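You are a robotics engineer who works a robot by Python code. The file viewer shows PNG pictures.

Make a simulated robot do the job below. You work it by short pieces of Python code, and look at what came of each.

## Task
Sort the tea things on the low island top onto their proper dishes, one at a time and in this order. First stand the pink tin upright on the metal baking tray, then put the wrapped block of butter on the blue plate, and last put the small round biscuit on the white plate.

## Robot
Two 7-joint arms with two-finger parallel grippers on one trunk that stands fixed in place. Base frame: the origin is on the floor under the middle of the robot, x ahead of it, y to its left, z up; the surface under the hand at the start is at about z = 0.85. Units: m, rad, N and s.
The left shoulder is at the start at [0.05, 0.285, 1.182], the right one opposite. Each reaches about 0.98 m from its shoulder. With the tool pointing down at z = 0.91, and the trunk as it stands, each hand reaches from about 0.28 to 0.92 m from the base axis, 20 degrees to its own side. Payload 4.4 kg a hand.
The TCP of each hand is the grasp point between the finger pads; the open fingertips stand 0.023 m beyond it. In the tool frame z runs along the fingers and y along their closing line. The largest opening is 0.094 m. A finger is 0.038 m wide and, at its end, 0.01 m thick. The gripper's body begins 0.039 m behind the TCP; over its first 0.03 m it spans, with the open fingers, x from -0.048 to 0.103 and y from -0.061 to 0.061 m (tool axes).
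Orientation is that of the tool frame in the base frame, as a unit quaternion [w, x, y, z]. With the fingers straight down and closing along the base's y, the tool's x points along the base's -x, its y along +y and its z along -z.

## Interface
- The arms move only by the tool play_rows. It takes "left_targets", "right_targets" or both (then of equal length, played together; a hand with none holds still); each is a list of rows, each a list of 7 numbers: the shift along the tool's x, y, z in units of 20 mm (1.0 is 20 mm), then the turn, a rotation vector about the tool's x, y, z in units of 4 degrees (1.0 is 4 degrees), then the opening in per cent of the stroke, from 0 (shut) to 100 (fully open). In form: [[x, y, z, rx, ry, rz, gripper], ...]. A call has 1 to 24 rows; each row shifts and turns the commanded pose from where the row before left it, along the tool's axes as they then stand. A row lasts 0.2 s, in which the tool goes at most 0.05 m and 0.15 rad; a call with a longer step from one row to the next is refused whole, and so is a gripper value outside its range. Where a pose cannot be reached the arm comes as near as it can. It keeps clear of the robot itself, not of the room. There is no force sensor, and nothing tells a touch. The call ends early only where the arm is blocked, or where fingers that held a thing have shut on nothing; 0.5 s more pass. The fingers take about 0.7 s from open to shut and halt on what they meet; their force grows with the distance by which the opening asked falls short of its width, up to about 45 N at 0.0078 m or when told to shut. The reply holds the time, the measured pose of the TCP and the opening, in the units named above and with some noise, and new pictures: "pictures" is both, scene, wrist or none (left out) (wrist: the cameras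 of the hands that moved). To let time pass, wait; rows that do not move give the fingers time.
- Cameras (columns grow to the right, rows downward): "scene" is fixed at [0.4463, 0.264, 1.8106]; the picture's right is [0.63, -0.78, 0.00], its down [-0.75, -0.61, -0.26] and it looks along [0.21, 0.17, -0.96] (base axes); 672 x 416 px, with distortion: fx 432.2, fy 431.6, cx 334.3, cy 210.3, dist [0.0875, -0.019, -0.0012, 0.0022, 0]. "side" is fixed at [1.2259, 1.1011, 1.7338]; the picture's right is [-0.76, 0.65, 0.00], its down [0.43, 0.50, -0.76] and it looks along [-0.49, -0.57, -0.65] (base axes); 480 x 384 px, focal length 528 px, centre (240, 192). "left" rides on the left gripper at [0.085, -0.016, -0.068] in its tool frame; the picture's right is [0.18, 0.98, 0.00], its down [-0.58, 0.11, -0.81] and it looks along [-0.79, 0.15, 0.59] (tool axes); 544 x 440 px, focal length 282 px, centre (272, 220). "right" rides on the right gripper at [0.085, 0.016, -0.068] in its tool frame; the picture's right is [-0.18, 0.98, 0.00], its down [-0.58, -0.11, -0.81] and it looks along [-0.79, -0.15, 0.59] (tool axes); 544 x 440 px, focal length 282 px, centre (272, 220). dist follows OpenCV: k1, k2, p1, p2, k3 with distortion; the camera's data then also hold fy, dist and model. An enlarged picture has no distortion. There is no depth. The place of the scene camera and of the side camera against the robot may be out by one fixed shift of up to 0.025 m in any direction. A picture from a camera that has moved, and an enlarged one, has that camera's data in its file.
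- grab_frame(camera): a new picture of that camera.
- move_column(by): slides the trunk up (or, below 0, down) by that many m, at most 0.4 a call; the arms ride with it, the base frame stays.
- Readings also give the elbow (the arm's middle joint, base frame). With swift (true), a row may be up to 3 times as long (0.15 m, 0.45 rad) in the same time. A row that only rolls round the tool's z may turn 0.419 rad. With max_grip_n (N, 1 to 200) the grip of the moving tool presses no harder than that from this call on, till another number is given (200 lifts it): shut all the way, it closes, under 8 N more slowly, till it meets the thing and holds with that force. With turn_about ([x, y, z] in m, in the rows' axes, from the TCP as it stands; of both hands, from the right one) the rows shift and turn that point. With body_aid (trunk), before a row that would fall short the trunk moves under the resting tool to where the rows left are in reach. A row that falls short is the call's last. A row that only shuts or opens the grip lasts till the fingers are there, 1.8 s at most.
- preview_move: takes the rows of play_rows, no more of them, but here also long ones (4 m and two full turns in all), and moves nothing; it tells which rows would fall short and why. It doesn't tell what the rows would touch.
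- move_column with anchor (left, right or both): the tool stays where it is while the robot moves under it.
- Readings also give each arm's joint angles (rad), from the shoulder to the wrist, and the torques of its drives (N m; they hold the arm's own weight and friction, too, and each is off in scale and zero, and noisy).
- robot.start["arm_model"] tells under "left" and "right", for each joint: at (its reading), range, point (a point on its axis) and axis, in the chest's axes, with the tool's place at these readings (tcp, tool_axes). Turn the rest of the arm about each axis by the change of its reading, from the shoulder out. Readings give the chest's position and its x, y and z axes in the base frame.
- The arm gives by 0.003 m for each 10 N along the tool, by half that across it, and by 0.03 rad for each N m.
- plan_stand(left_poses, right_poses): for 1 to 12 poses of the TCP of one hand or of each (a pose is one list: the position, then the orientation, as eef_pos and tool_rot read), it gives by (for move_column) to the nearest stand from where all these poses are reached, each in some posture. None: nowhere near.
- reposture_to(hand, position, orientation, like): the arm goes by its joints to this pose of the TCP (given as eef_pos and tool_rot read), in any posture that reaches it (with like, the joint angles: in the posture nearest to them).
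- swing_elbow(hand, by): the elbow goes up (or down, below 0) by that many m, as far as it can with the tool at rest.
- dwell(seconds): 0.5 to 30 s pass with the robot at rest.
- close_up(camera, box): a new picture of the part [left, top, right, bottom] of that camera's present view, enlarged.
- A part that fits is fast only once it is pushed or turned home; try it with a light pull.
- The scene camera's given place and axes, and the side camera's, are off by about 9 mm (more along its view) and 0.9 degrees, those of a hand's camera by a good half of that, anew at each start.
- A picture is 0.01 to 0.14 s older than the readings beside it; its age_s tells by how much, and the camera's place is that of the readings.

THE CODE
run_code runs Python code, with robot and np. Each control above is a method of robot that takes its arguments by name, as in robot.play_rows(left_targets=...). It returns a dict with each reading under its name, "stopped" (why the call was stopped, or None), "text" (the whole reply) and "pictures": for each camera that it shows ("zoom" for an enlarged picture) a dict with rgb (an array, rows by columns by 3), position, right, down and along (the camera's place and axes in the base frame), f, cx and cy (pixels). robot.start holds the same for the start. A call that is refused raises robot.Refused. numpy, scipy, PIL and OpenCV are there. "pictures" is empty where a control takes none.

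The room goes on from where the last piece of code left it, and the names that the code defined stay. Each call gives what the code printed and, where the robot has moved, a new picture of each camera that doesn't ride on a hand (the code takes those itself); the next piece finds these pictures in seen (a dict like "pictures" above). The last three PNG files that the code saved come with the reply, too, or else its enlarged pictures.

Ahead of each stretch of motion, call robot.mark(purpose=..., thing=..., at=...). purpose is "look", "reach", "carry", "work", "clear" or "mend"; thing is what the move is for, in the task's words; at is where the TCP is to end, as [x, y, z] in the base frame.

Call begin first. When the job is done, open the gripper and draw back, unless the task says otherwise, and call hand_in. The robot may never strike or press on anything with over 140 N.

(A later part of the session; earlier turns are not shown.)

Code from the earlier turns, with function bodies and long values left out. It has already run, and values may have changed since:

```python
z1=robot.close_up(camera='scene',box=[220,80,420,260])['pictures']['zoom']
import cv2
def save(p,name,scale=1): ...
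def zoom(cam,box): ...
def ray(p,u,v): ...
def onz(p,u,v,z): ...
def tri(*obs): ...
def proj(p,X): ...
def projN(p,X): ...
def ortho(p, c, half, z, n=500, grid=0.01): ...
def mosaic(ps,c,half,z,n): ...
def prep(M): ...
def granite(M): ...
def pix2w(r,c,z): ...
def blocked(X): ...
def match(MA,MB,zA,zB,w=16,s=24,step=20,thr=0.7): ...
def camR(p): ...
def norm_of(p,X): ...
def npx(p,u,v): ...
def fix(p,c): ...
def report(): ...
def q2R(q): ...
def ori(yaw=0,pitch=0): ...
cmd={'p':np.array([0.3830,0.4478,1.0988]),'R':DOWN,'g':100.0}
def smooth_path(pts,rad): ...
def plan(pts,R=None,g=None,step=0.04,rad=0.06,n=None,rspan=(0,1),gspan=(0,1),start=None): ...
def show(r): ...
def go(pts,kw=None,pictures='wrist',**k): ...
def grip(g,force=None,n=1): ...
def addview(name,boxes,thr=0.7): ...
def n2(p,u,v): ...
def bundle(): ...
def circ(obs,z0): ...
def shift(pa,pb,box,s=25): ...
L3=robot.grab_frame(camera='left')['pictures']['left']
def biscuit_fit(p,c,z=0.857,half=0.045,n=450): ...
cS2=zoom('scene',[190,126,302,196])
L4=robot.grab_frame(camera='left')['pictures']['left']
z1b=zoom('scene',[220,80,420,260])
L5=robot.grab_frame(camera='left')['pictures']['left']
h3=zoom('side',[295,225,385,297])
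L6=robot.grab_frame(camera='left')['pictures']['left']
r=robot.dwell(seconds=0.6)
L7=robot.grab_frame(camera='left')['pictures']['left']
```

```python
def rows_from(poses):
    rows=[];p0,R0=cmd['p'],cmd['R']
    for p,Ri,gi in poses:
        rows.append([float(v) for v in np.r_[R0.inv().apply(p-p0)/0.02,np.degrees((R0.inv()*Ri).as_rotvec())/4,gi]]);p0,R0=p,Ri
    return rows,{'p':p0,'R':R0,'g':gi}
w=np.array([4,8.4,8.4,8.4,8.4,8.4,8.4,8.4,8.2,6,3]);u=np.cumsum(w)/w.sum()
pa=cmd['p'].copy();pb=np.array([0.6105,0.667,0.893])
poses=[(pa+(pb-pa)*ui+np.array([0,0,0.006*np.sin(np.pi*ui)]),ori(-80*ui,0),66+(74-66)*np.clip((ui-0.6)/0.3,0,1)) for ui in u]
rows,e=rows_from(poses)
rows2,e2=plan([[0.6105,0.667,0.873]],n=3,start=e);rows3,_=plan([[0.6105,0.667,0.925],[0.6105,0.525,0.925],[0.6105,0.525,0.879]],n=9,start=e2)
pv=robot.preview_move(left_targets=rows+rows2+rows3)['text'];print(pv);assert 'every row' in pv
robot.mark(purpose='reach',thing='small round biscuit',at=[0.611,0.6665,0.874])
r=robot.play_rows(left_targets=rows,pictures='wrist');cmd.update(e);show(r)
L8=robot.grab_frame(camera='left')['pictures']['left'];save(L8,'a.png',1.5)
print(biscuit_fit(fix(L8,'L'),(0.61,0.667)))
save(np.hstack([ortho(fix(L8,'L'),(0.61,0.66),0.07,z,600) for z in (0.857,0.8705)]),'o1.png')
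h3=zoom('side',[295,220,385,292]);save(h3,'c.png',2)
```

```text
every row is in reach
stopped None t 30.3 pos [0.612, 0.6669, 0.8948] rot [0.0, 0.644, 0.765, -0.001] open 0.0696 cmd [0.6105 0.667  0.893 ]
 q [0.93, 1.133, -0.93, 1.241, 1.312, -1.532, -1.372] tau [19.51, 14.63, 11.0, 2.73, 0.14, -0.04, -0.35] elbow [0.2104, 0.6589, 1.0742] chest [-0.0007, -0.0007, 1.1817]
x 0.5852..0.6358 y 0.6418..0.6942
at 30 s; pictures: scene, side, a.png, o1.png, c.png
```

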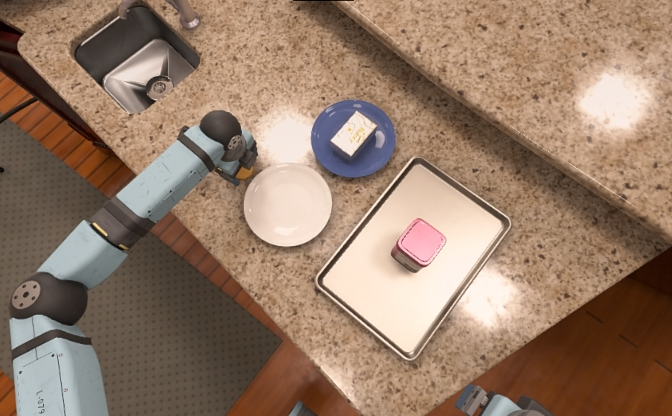

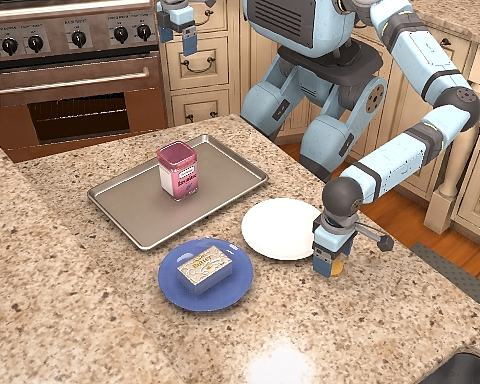

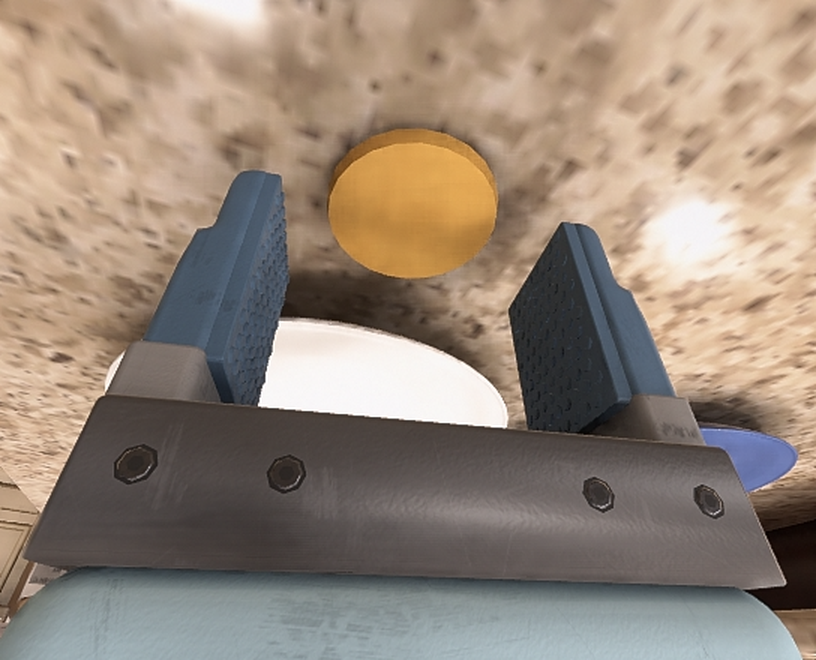

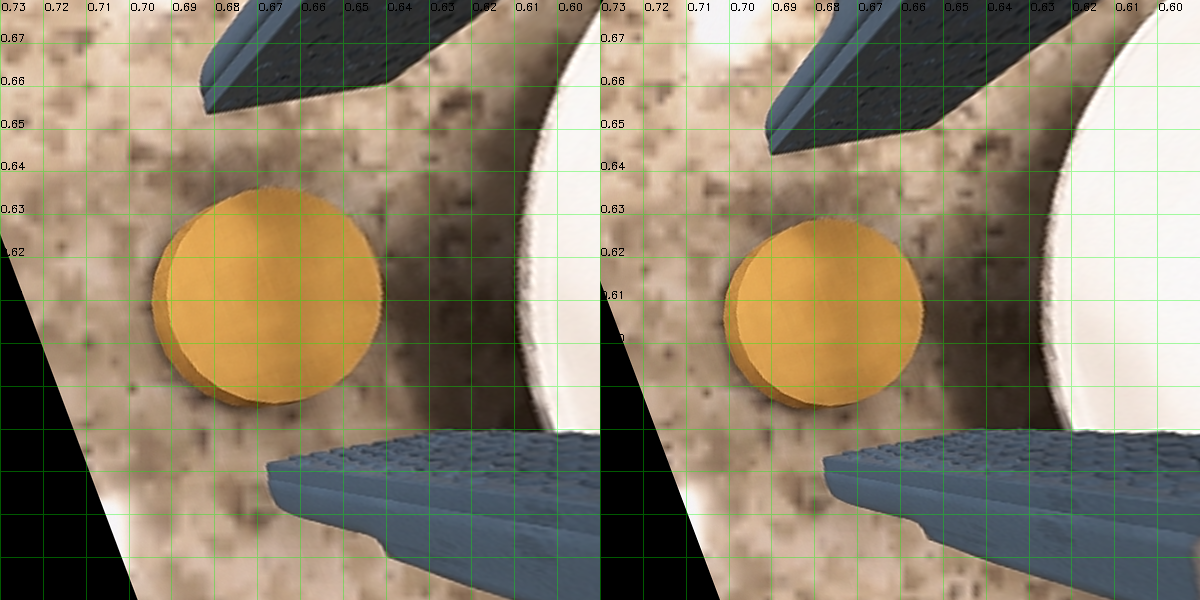

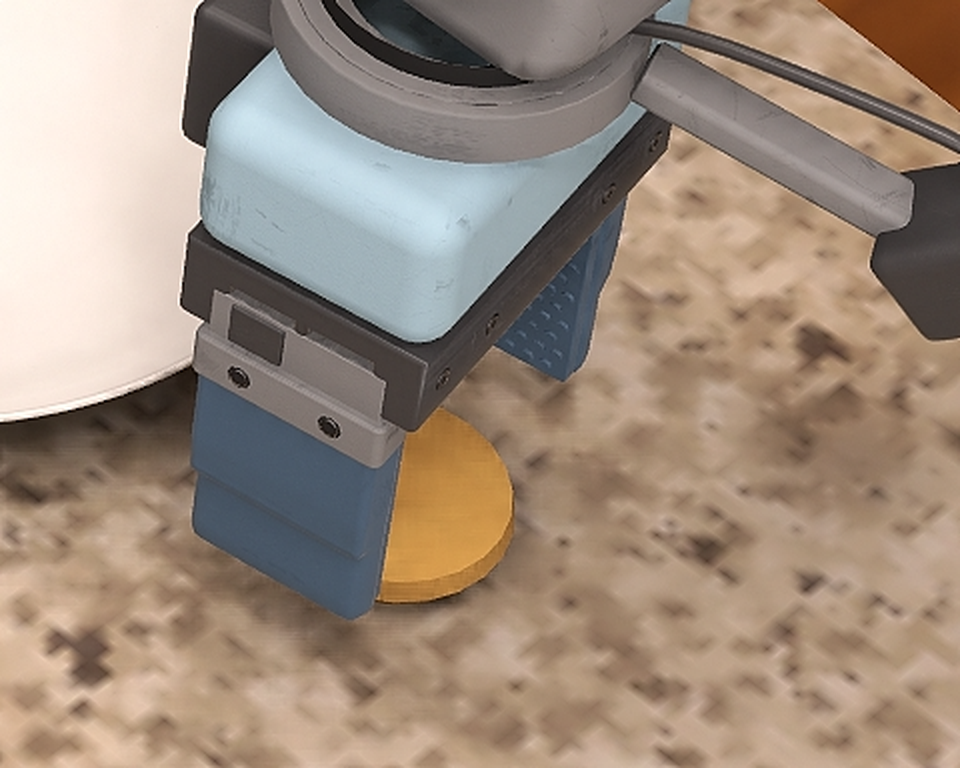

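```python
r=go([[0.6103,0.6665,0.8738]],n=4)
La=r['pictures']['left'];bf=biscuit_fit(fix(La,'L'),(0.61,0.667));print(bf)
import re
v=[float(x) for x in re.findall(r'0\.\d{4}',bf)]
assert r['stopped'] is None and abs((v[0]+v[1])/2-0.611)<0.004 and abs(v[2]-0.6415)<0.005
r=grip(0,force=7)
Lc=r['pictures']['left'];save(Lc,'a.png',1.5)
h3=zoom('side',[295,225,385,297]);save(h3,'c.png',2)
```

```text
stopped None t 31.3 pos [0.61, 0.665, 0.8744] rot [0.0, 0.644, 0.765, 0.0] open 0.0696 cmd [0.6103 0.6665 0.8738]
 q [0.904, 1.121, -0.934, 1.227, 1.307, -1.499, -1.374] tau [19.74, 14.53, 10.88, 2.34, 0.06, -0.07, -0.34] elbow [0.2125, 0.6566, 1.0706] chest [-0.0005, -0.0007, 1.1817]
x 0.5854..0.6360 y 0.6418..0.6950
stopped None t 33.3 pos [0.61, 0.6649, 0.8749] rot [0.0, 0.644, 0.765, 0.0] open 0.0505 cmd [0.6103 0.6665 0.8738]
 q [0.904, 1.121, -0.932, 1.227, 1.307, -1.501, -1.374] tau [20.01, 14.4, 11.04, 2.48, 0.09, -0.13, -0.32] elbow [0.2125, 0.6566, 1.0706] chest [-0.0006, -0.0007, 1.1817]
at 33 s; pictures: scene, side, a.png, c.png
```

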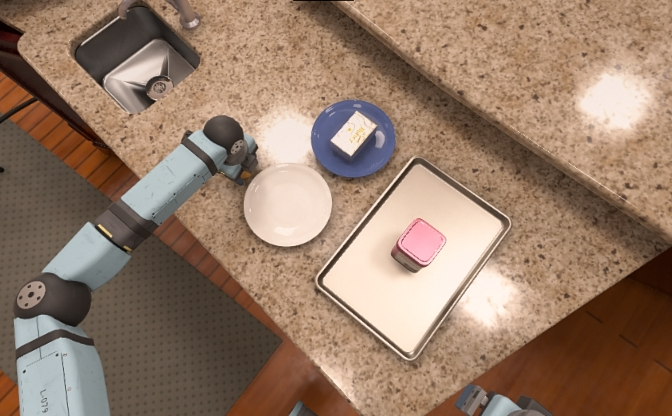

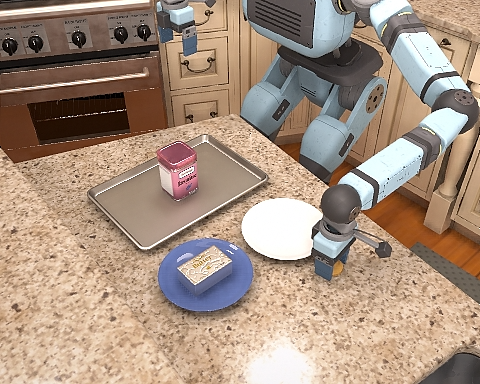

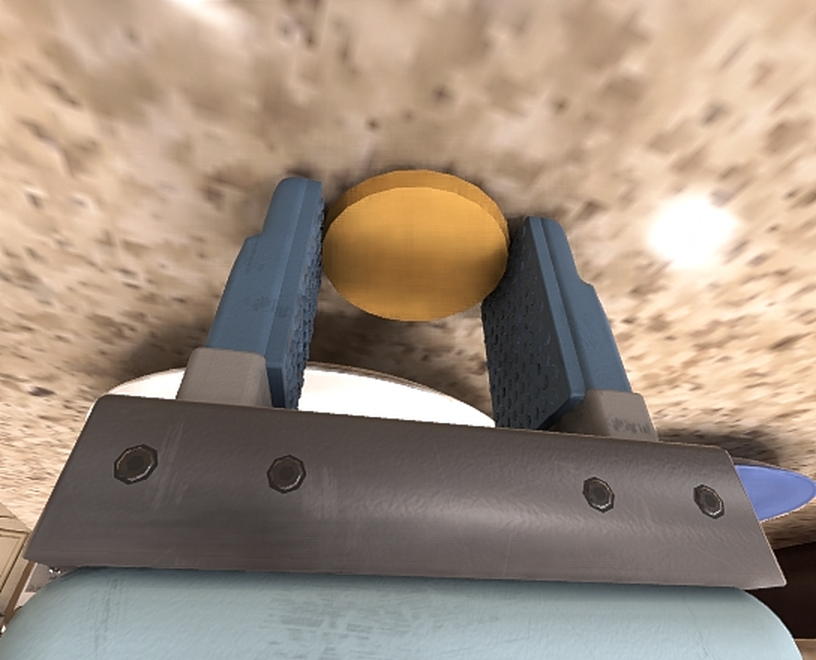

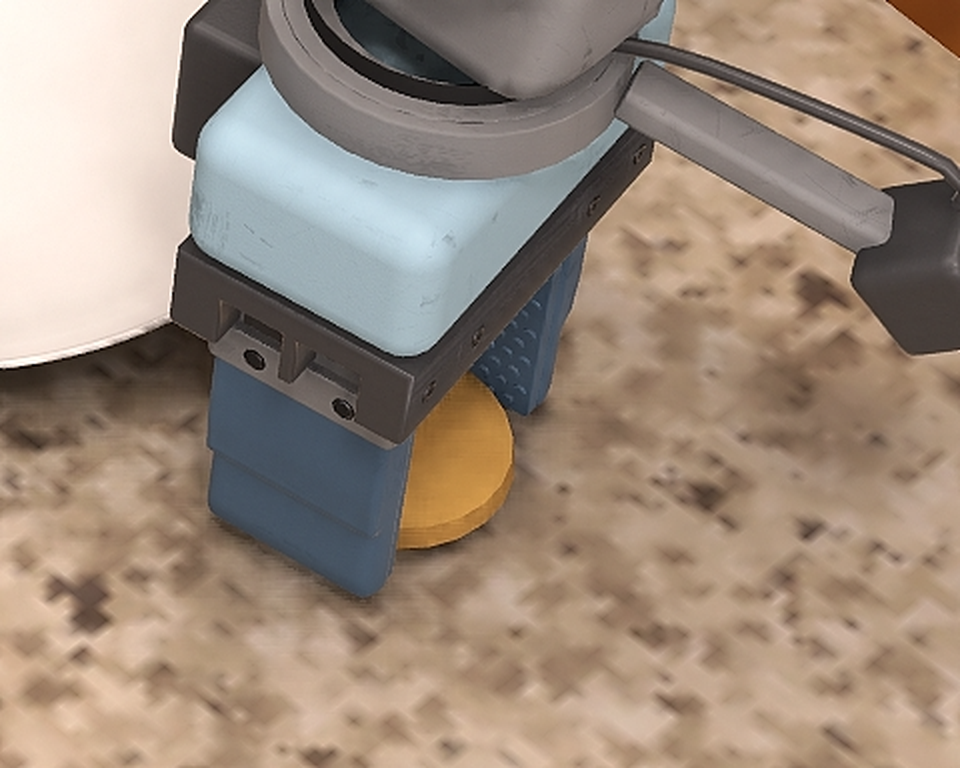

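```python
robot.mark(purpose='carry',thing='small round biscuit',at=[0.6105,0.526,0.8795])
pts=[[0.6103,0.6665,0.928],[0.6105,0.526,0.928],[0.6105,0.526,0.887]]
r=go(pts,step=0.028,rad=0.03)
Ld=r['pictures']['left'];save(Ld,'a.png',1.5);print('in hand',shift(Lc,Ld,(215,110,342,216)))
h1=zoom('side',[240,185,330,257]);save(h1,'c.png',2)
```

```text
stopped None t 36.1 pos [0.6125, 0.5253, 0.8875] rot [-0.001, 0.644, 0.765, -0.001] open 0.0505 cmd [0.6105 0.526  0.887 ]
 q [0.908, 1.063, -0.955, 1.508, 1.267, -1.569, -1.051] tau [20.69, 11.65, 11.62, 3.08, 0.11, -0.07, -0.33] elbow [0.2298, 0.6449, 1.0569] chest [-0.0006, -0.0007, 1.1813]
in hand [ 5.1896 -7.1135  0.6966]
at 36 s; pictures: scene, side, a.png, c.png
```

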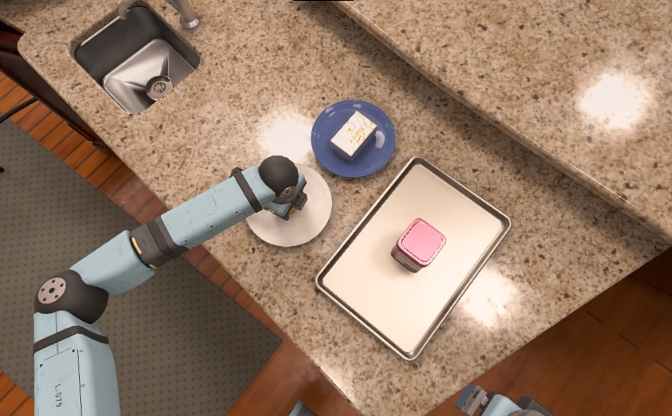

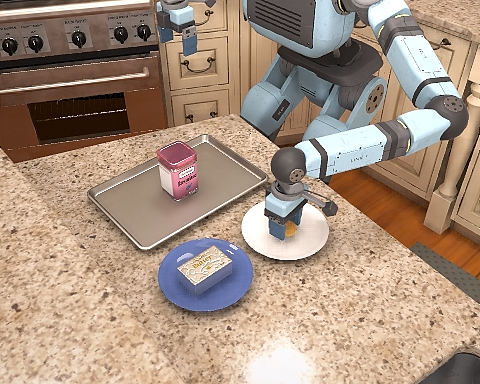

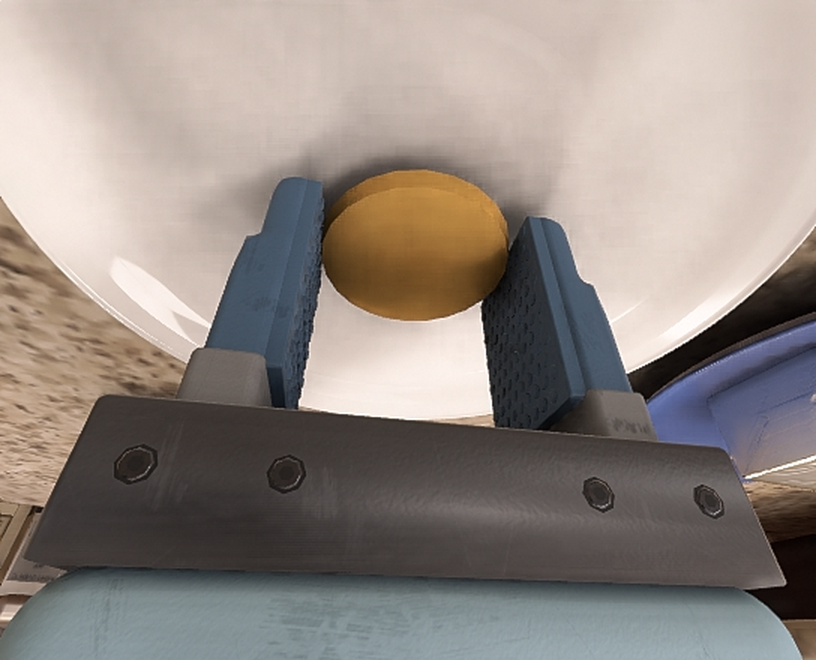

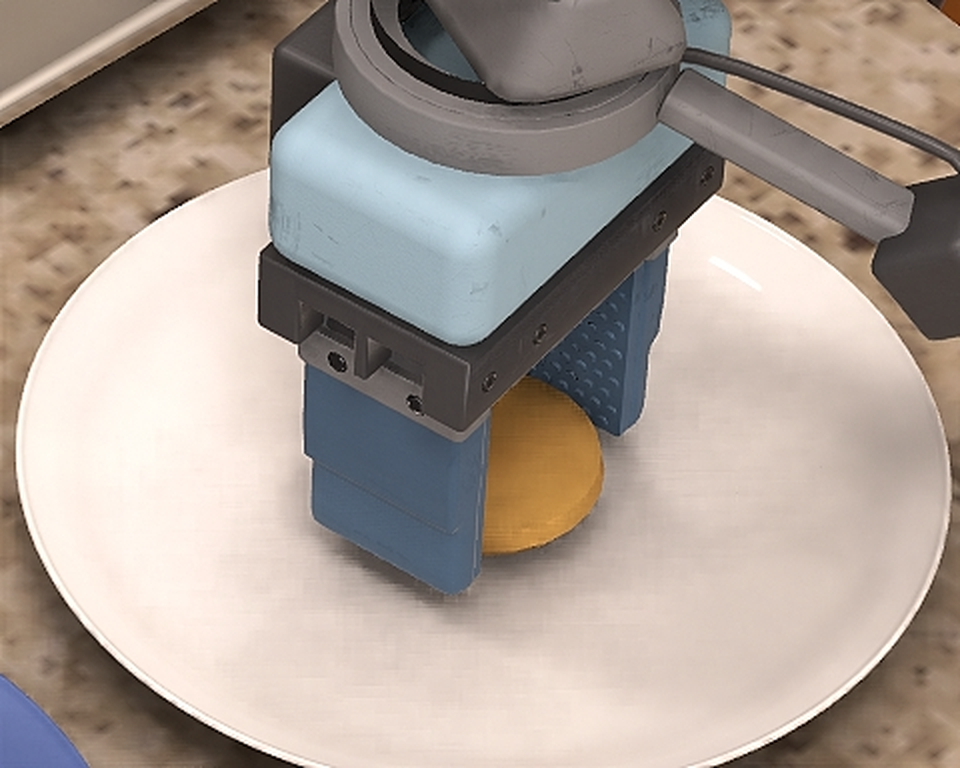

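```python
r=go([[0.6105,0.526,0.8792]],n=3)
Le=r['pictures']['left'];save(Le,'a.png',1.5)
h2=zoom('side',[240,185,330,257]);save(h2,'c.png',2)
print('hand',shift(h1,h2,(150,140,280,220)),'expected',proj(fix(h1,'D'),[0.65,0.53,0.92-0.0078])-proj(fix(h1,'D'),[0.65,0.53,0.92]))
```

```text
stopped None t 37.0 pos [0.6117, 0.5248, 0.8813] rot [0.0, 0.644, 0.765, 0.0] open 0.0505 cmd [0.6105 0.526  0.8792]
 q [0.899, 1.059, -0.956, 1.501, 1.262, -1.559, -1.052] tau [20.47, 11.72, 11.19, 2.81, 0.12, -0.21, -0.33] elbow [0.2279, 0.6447, 1.0545] chest [-0.0006, -0.0007, 1.1814]
hand [-1.1214 11.7976  0.9758] expected [-0.6982 13.6621]
at 37 s; pictures: scene, side, a.png, c.png
```

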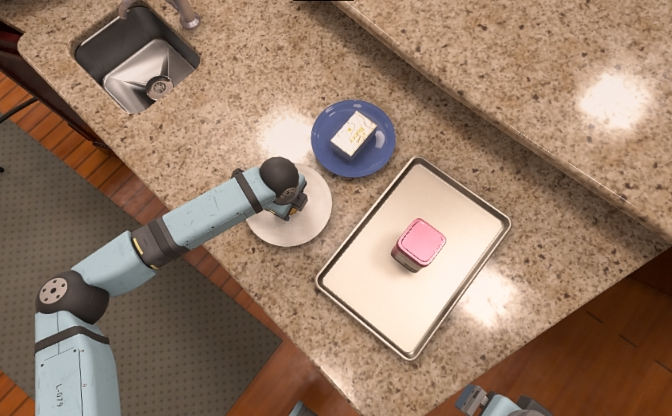

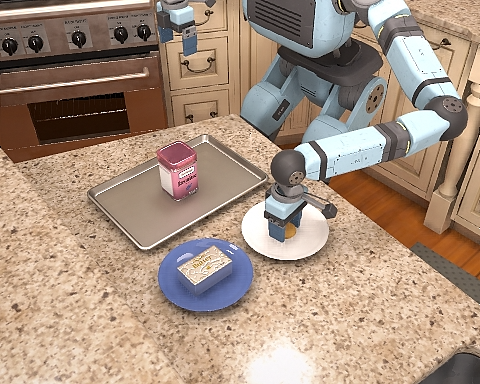

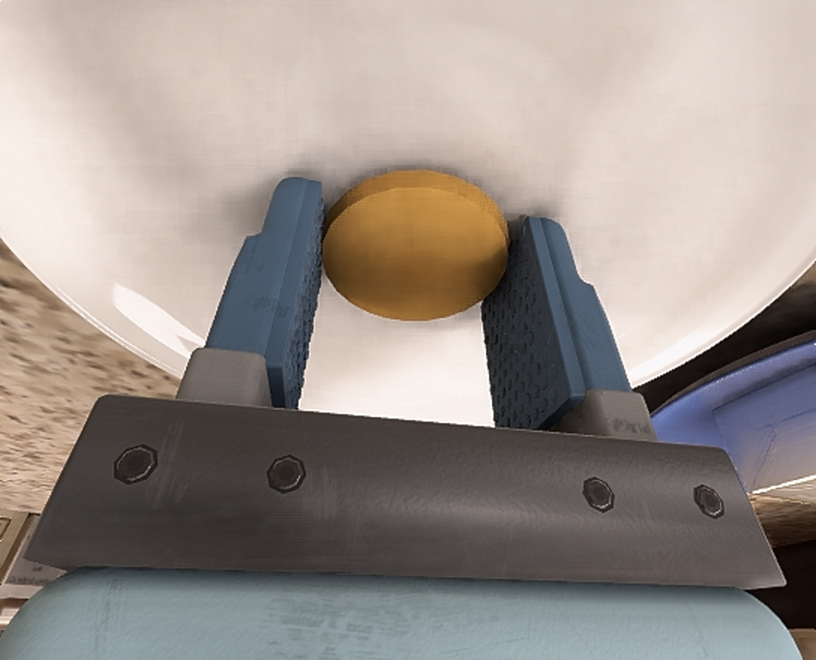

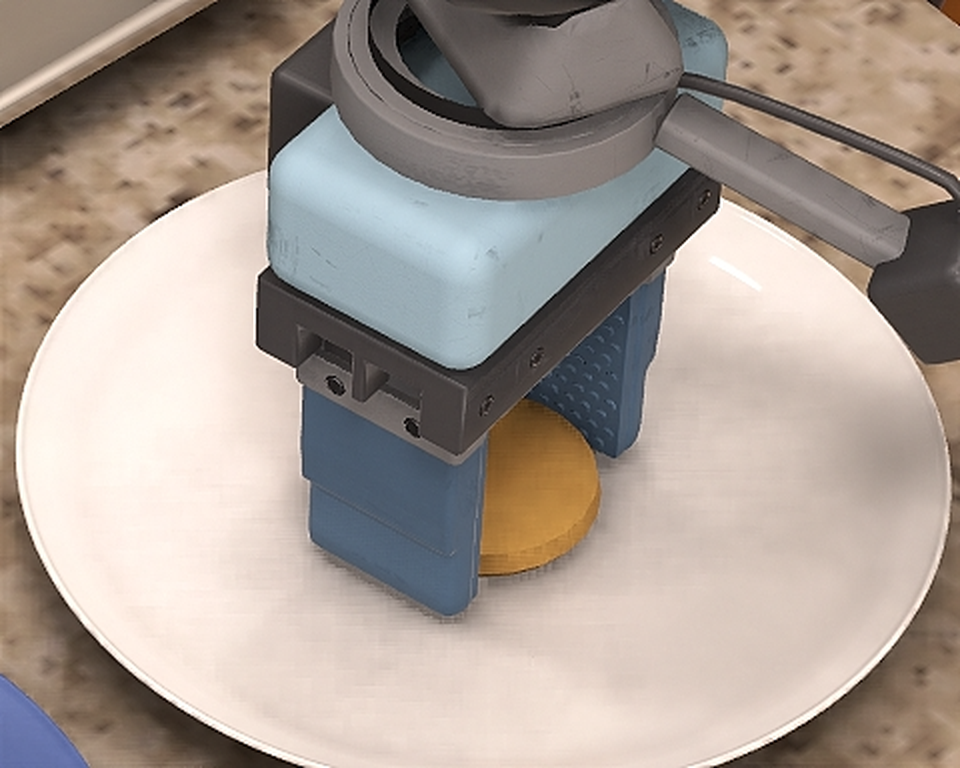

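```python
robot.mark(purpose='clear',thing='small round biscuit',at=[0.50,0.52,1.05])
r=grip(66)
assert r['left_opening']>0.057
pts=[[0.6105,0.526,0.98],[0.50,0.52,1.05]];k=dict(g=100,gspan=(0.12,0.5),step=0.038,rad=0.06)
rows,e=plan(pts,**k);pv=robot.preview_move(left_targets=rows)['text'];print(pv);assert 'every row' in pv
r=go(pts,**k)
e1=zoom('scene',[200,85,540,370]);e2=zoom('side',[80,120,340,328]);e3=zoom('scene',[220,80,420,260])
print(biscuit_fit(fix(e2,'D'),(0.61,0.525),z=0.863))
save(e1,'a.png',1.5);save(e2,'b.png',2);save(cv2.addWeighted(z1['rgb'],0.5,e3['rgb'],0.5,0),'c.png',1.5)
```

```text
stopped None t 37.5 pos [0.6105, 0.5265, 0.8799] rot [-0.001, 0.644, 0.765, -0.001] open 0.0622 cmd [0.6105 0.526  0.8792]
 q [0.897, 1.061, -0.956, 1.503, 1.262, -1.557, -1.054] tau [21.17, 12.72, 11.68, 3.54, 0.15, -0.16, -0.25] elbow [0.2283, 0.645, 1.0578] chest [-0.0005, -0.0005, 1.1813]
every row is in reach
stopped None t 39.8 pos [0.5004, 0.5191, 1.0505] rot [0.0, 0.644, 0.765, 0.001] open 0.0941 cmd [0.5  0.52 1.05]
 q [0.988, 1.349, -0.829, 1.904, 1.508, -1.77, -0.895] tau [14.6, 11.78, 11.62, 0.74, 0.2, -0.04, -0.35] elbow [0.1491, 0.6917, 1.1344] chest [-0.0005, -0.0007, 1.181]
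x 0.5868..0.6388 y 0.5018..0.5534
at 40 s; pictures: scene, side, a.png, b.png, c.png
```

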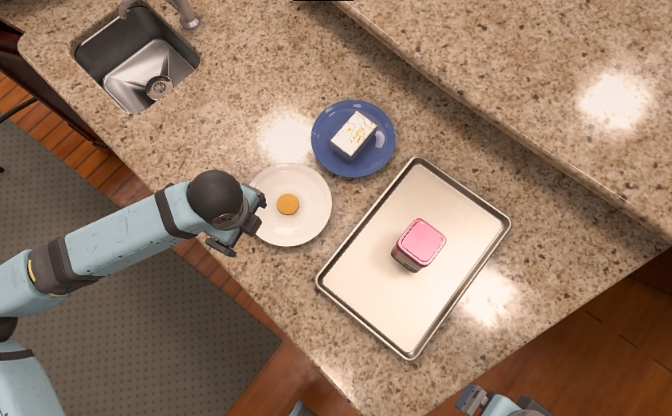

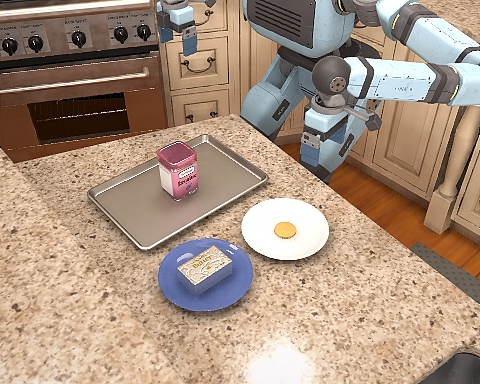

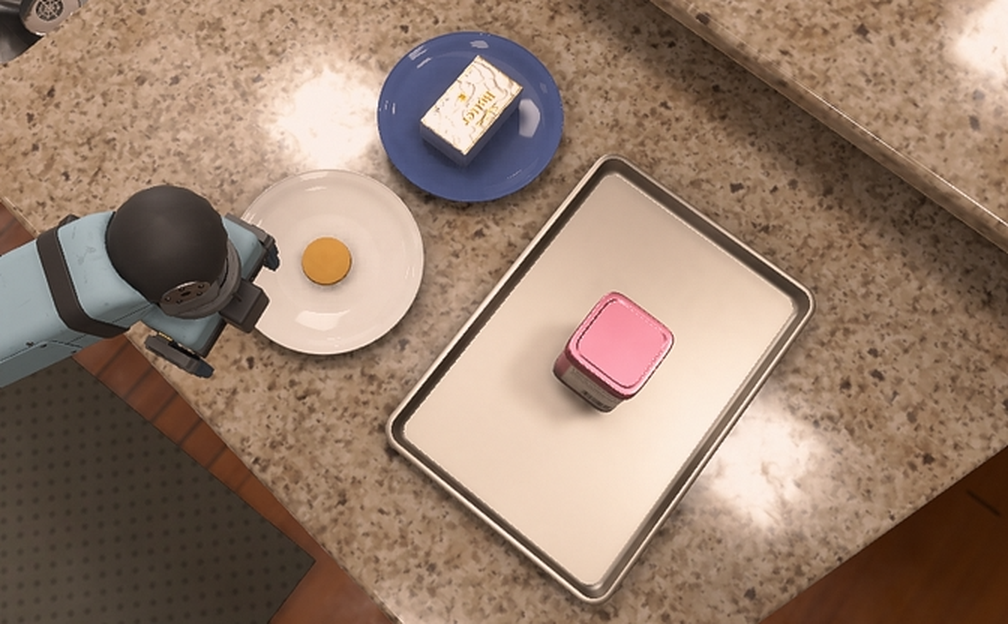

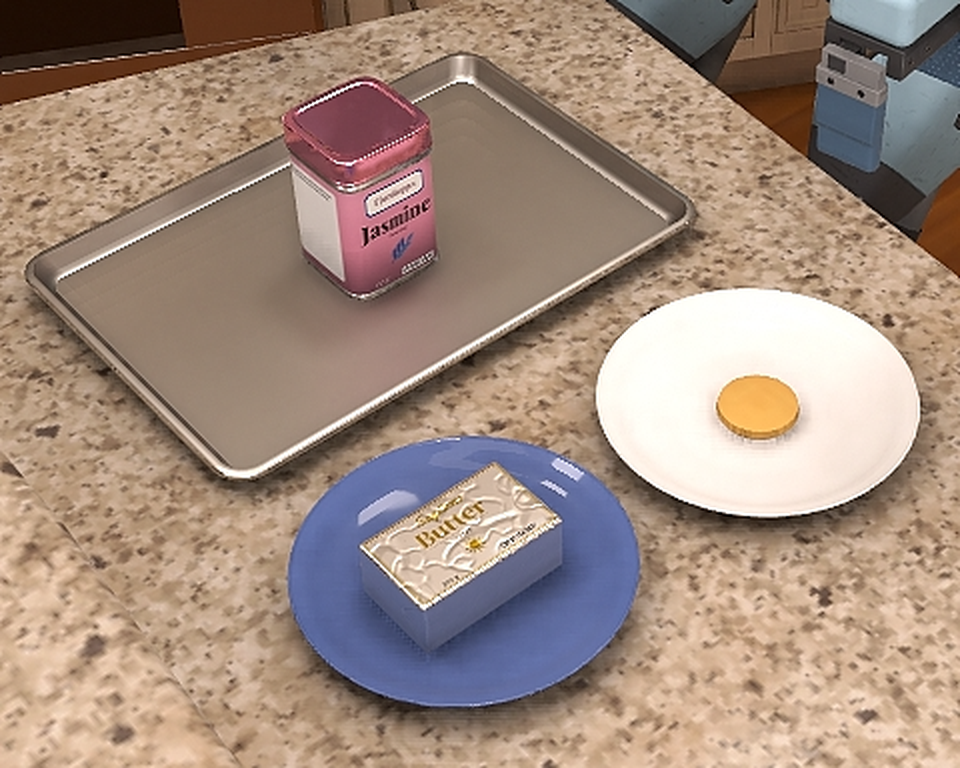

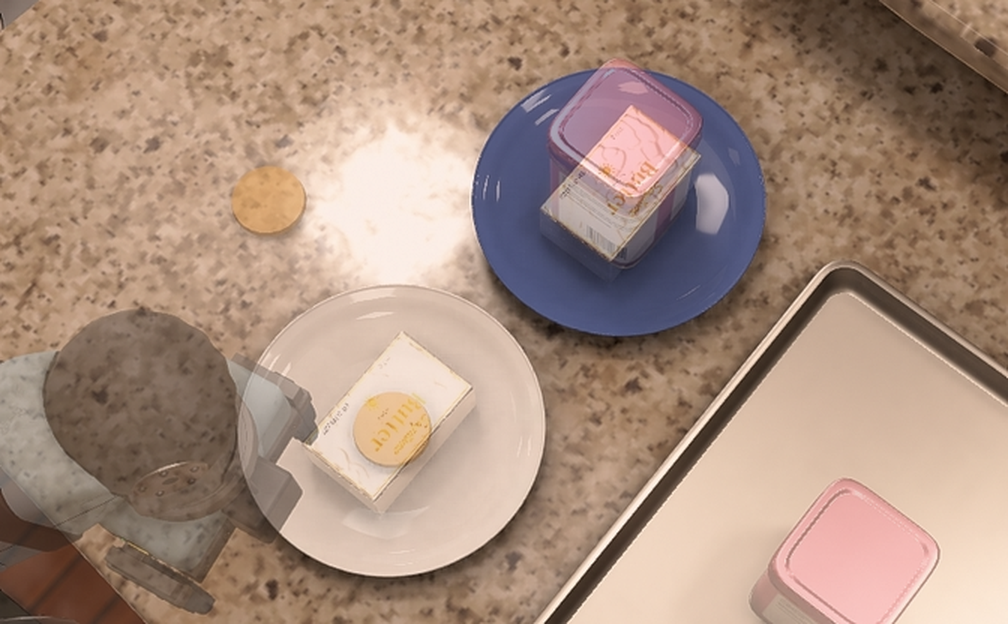

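Request:
hand_in()

```text
Handed in.
```

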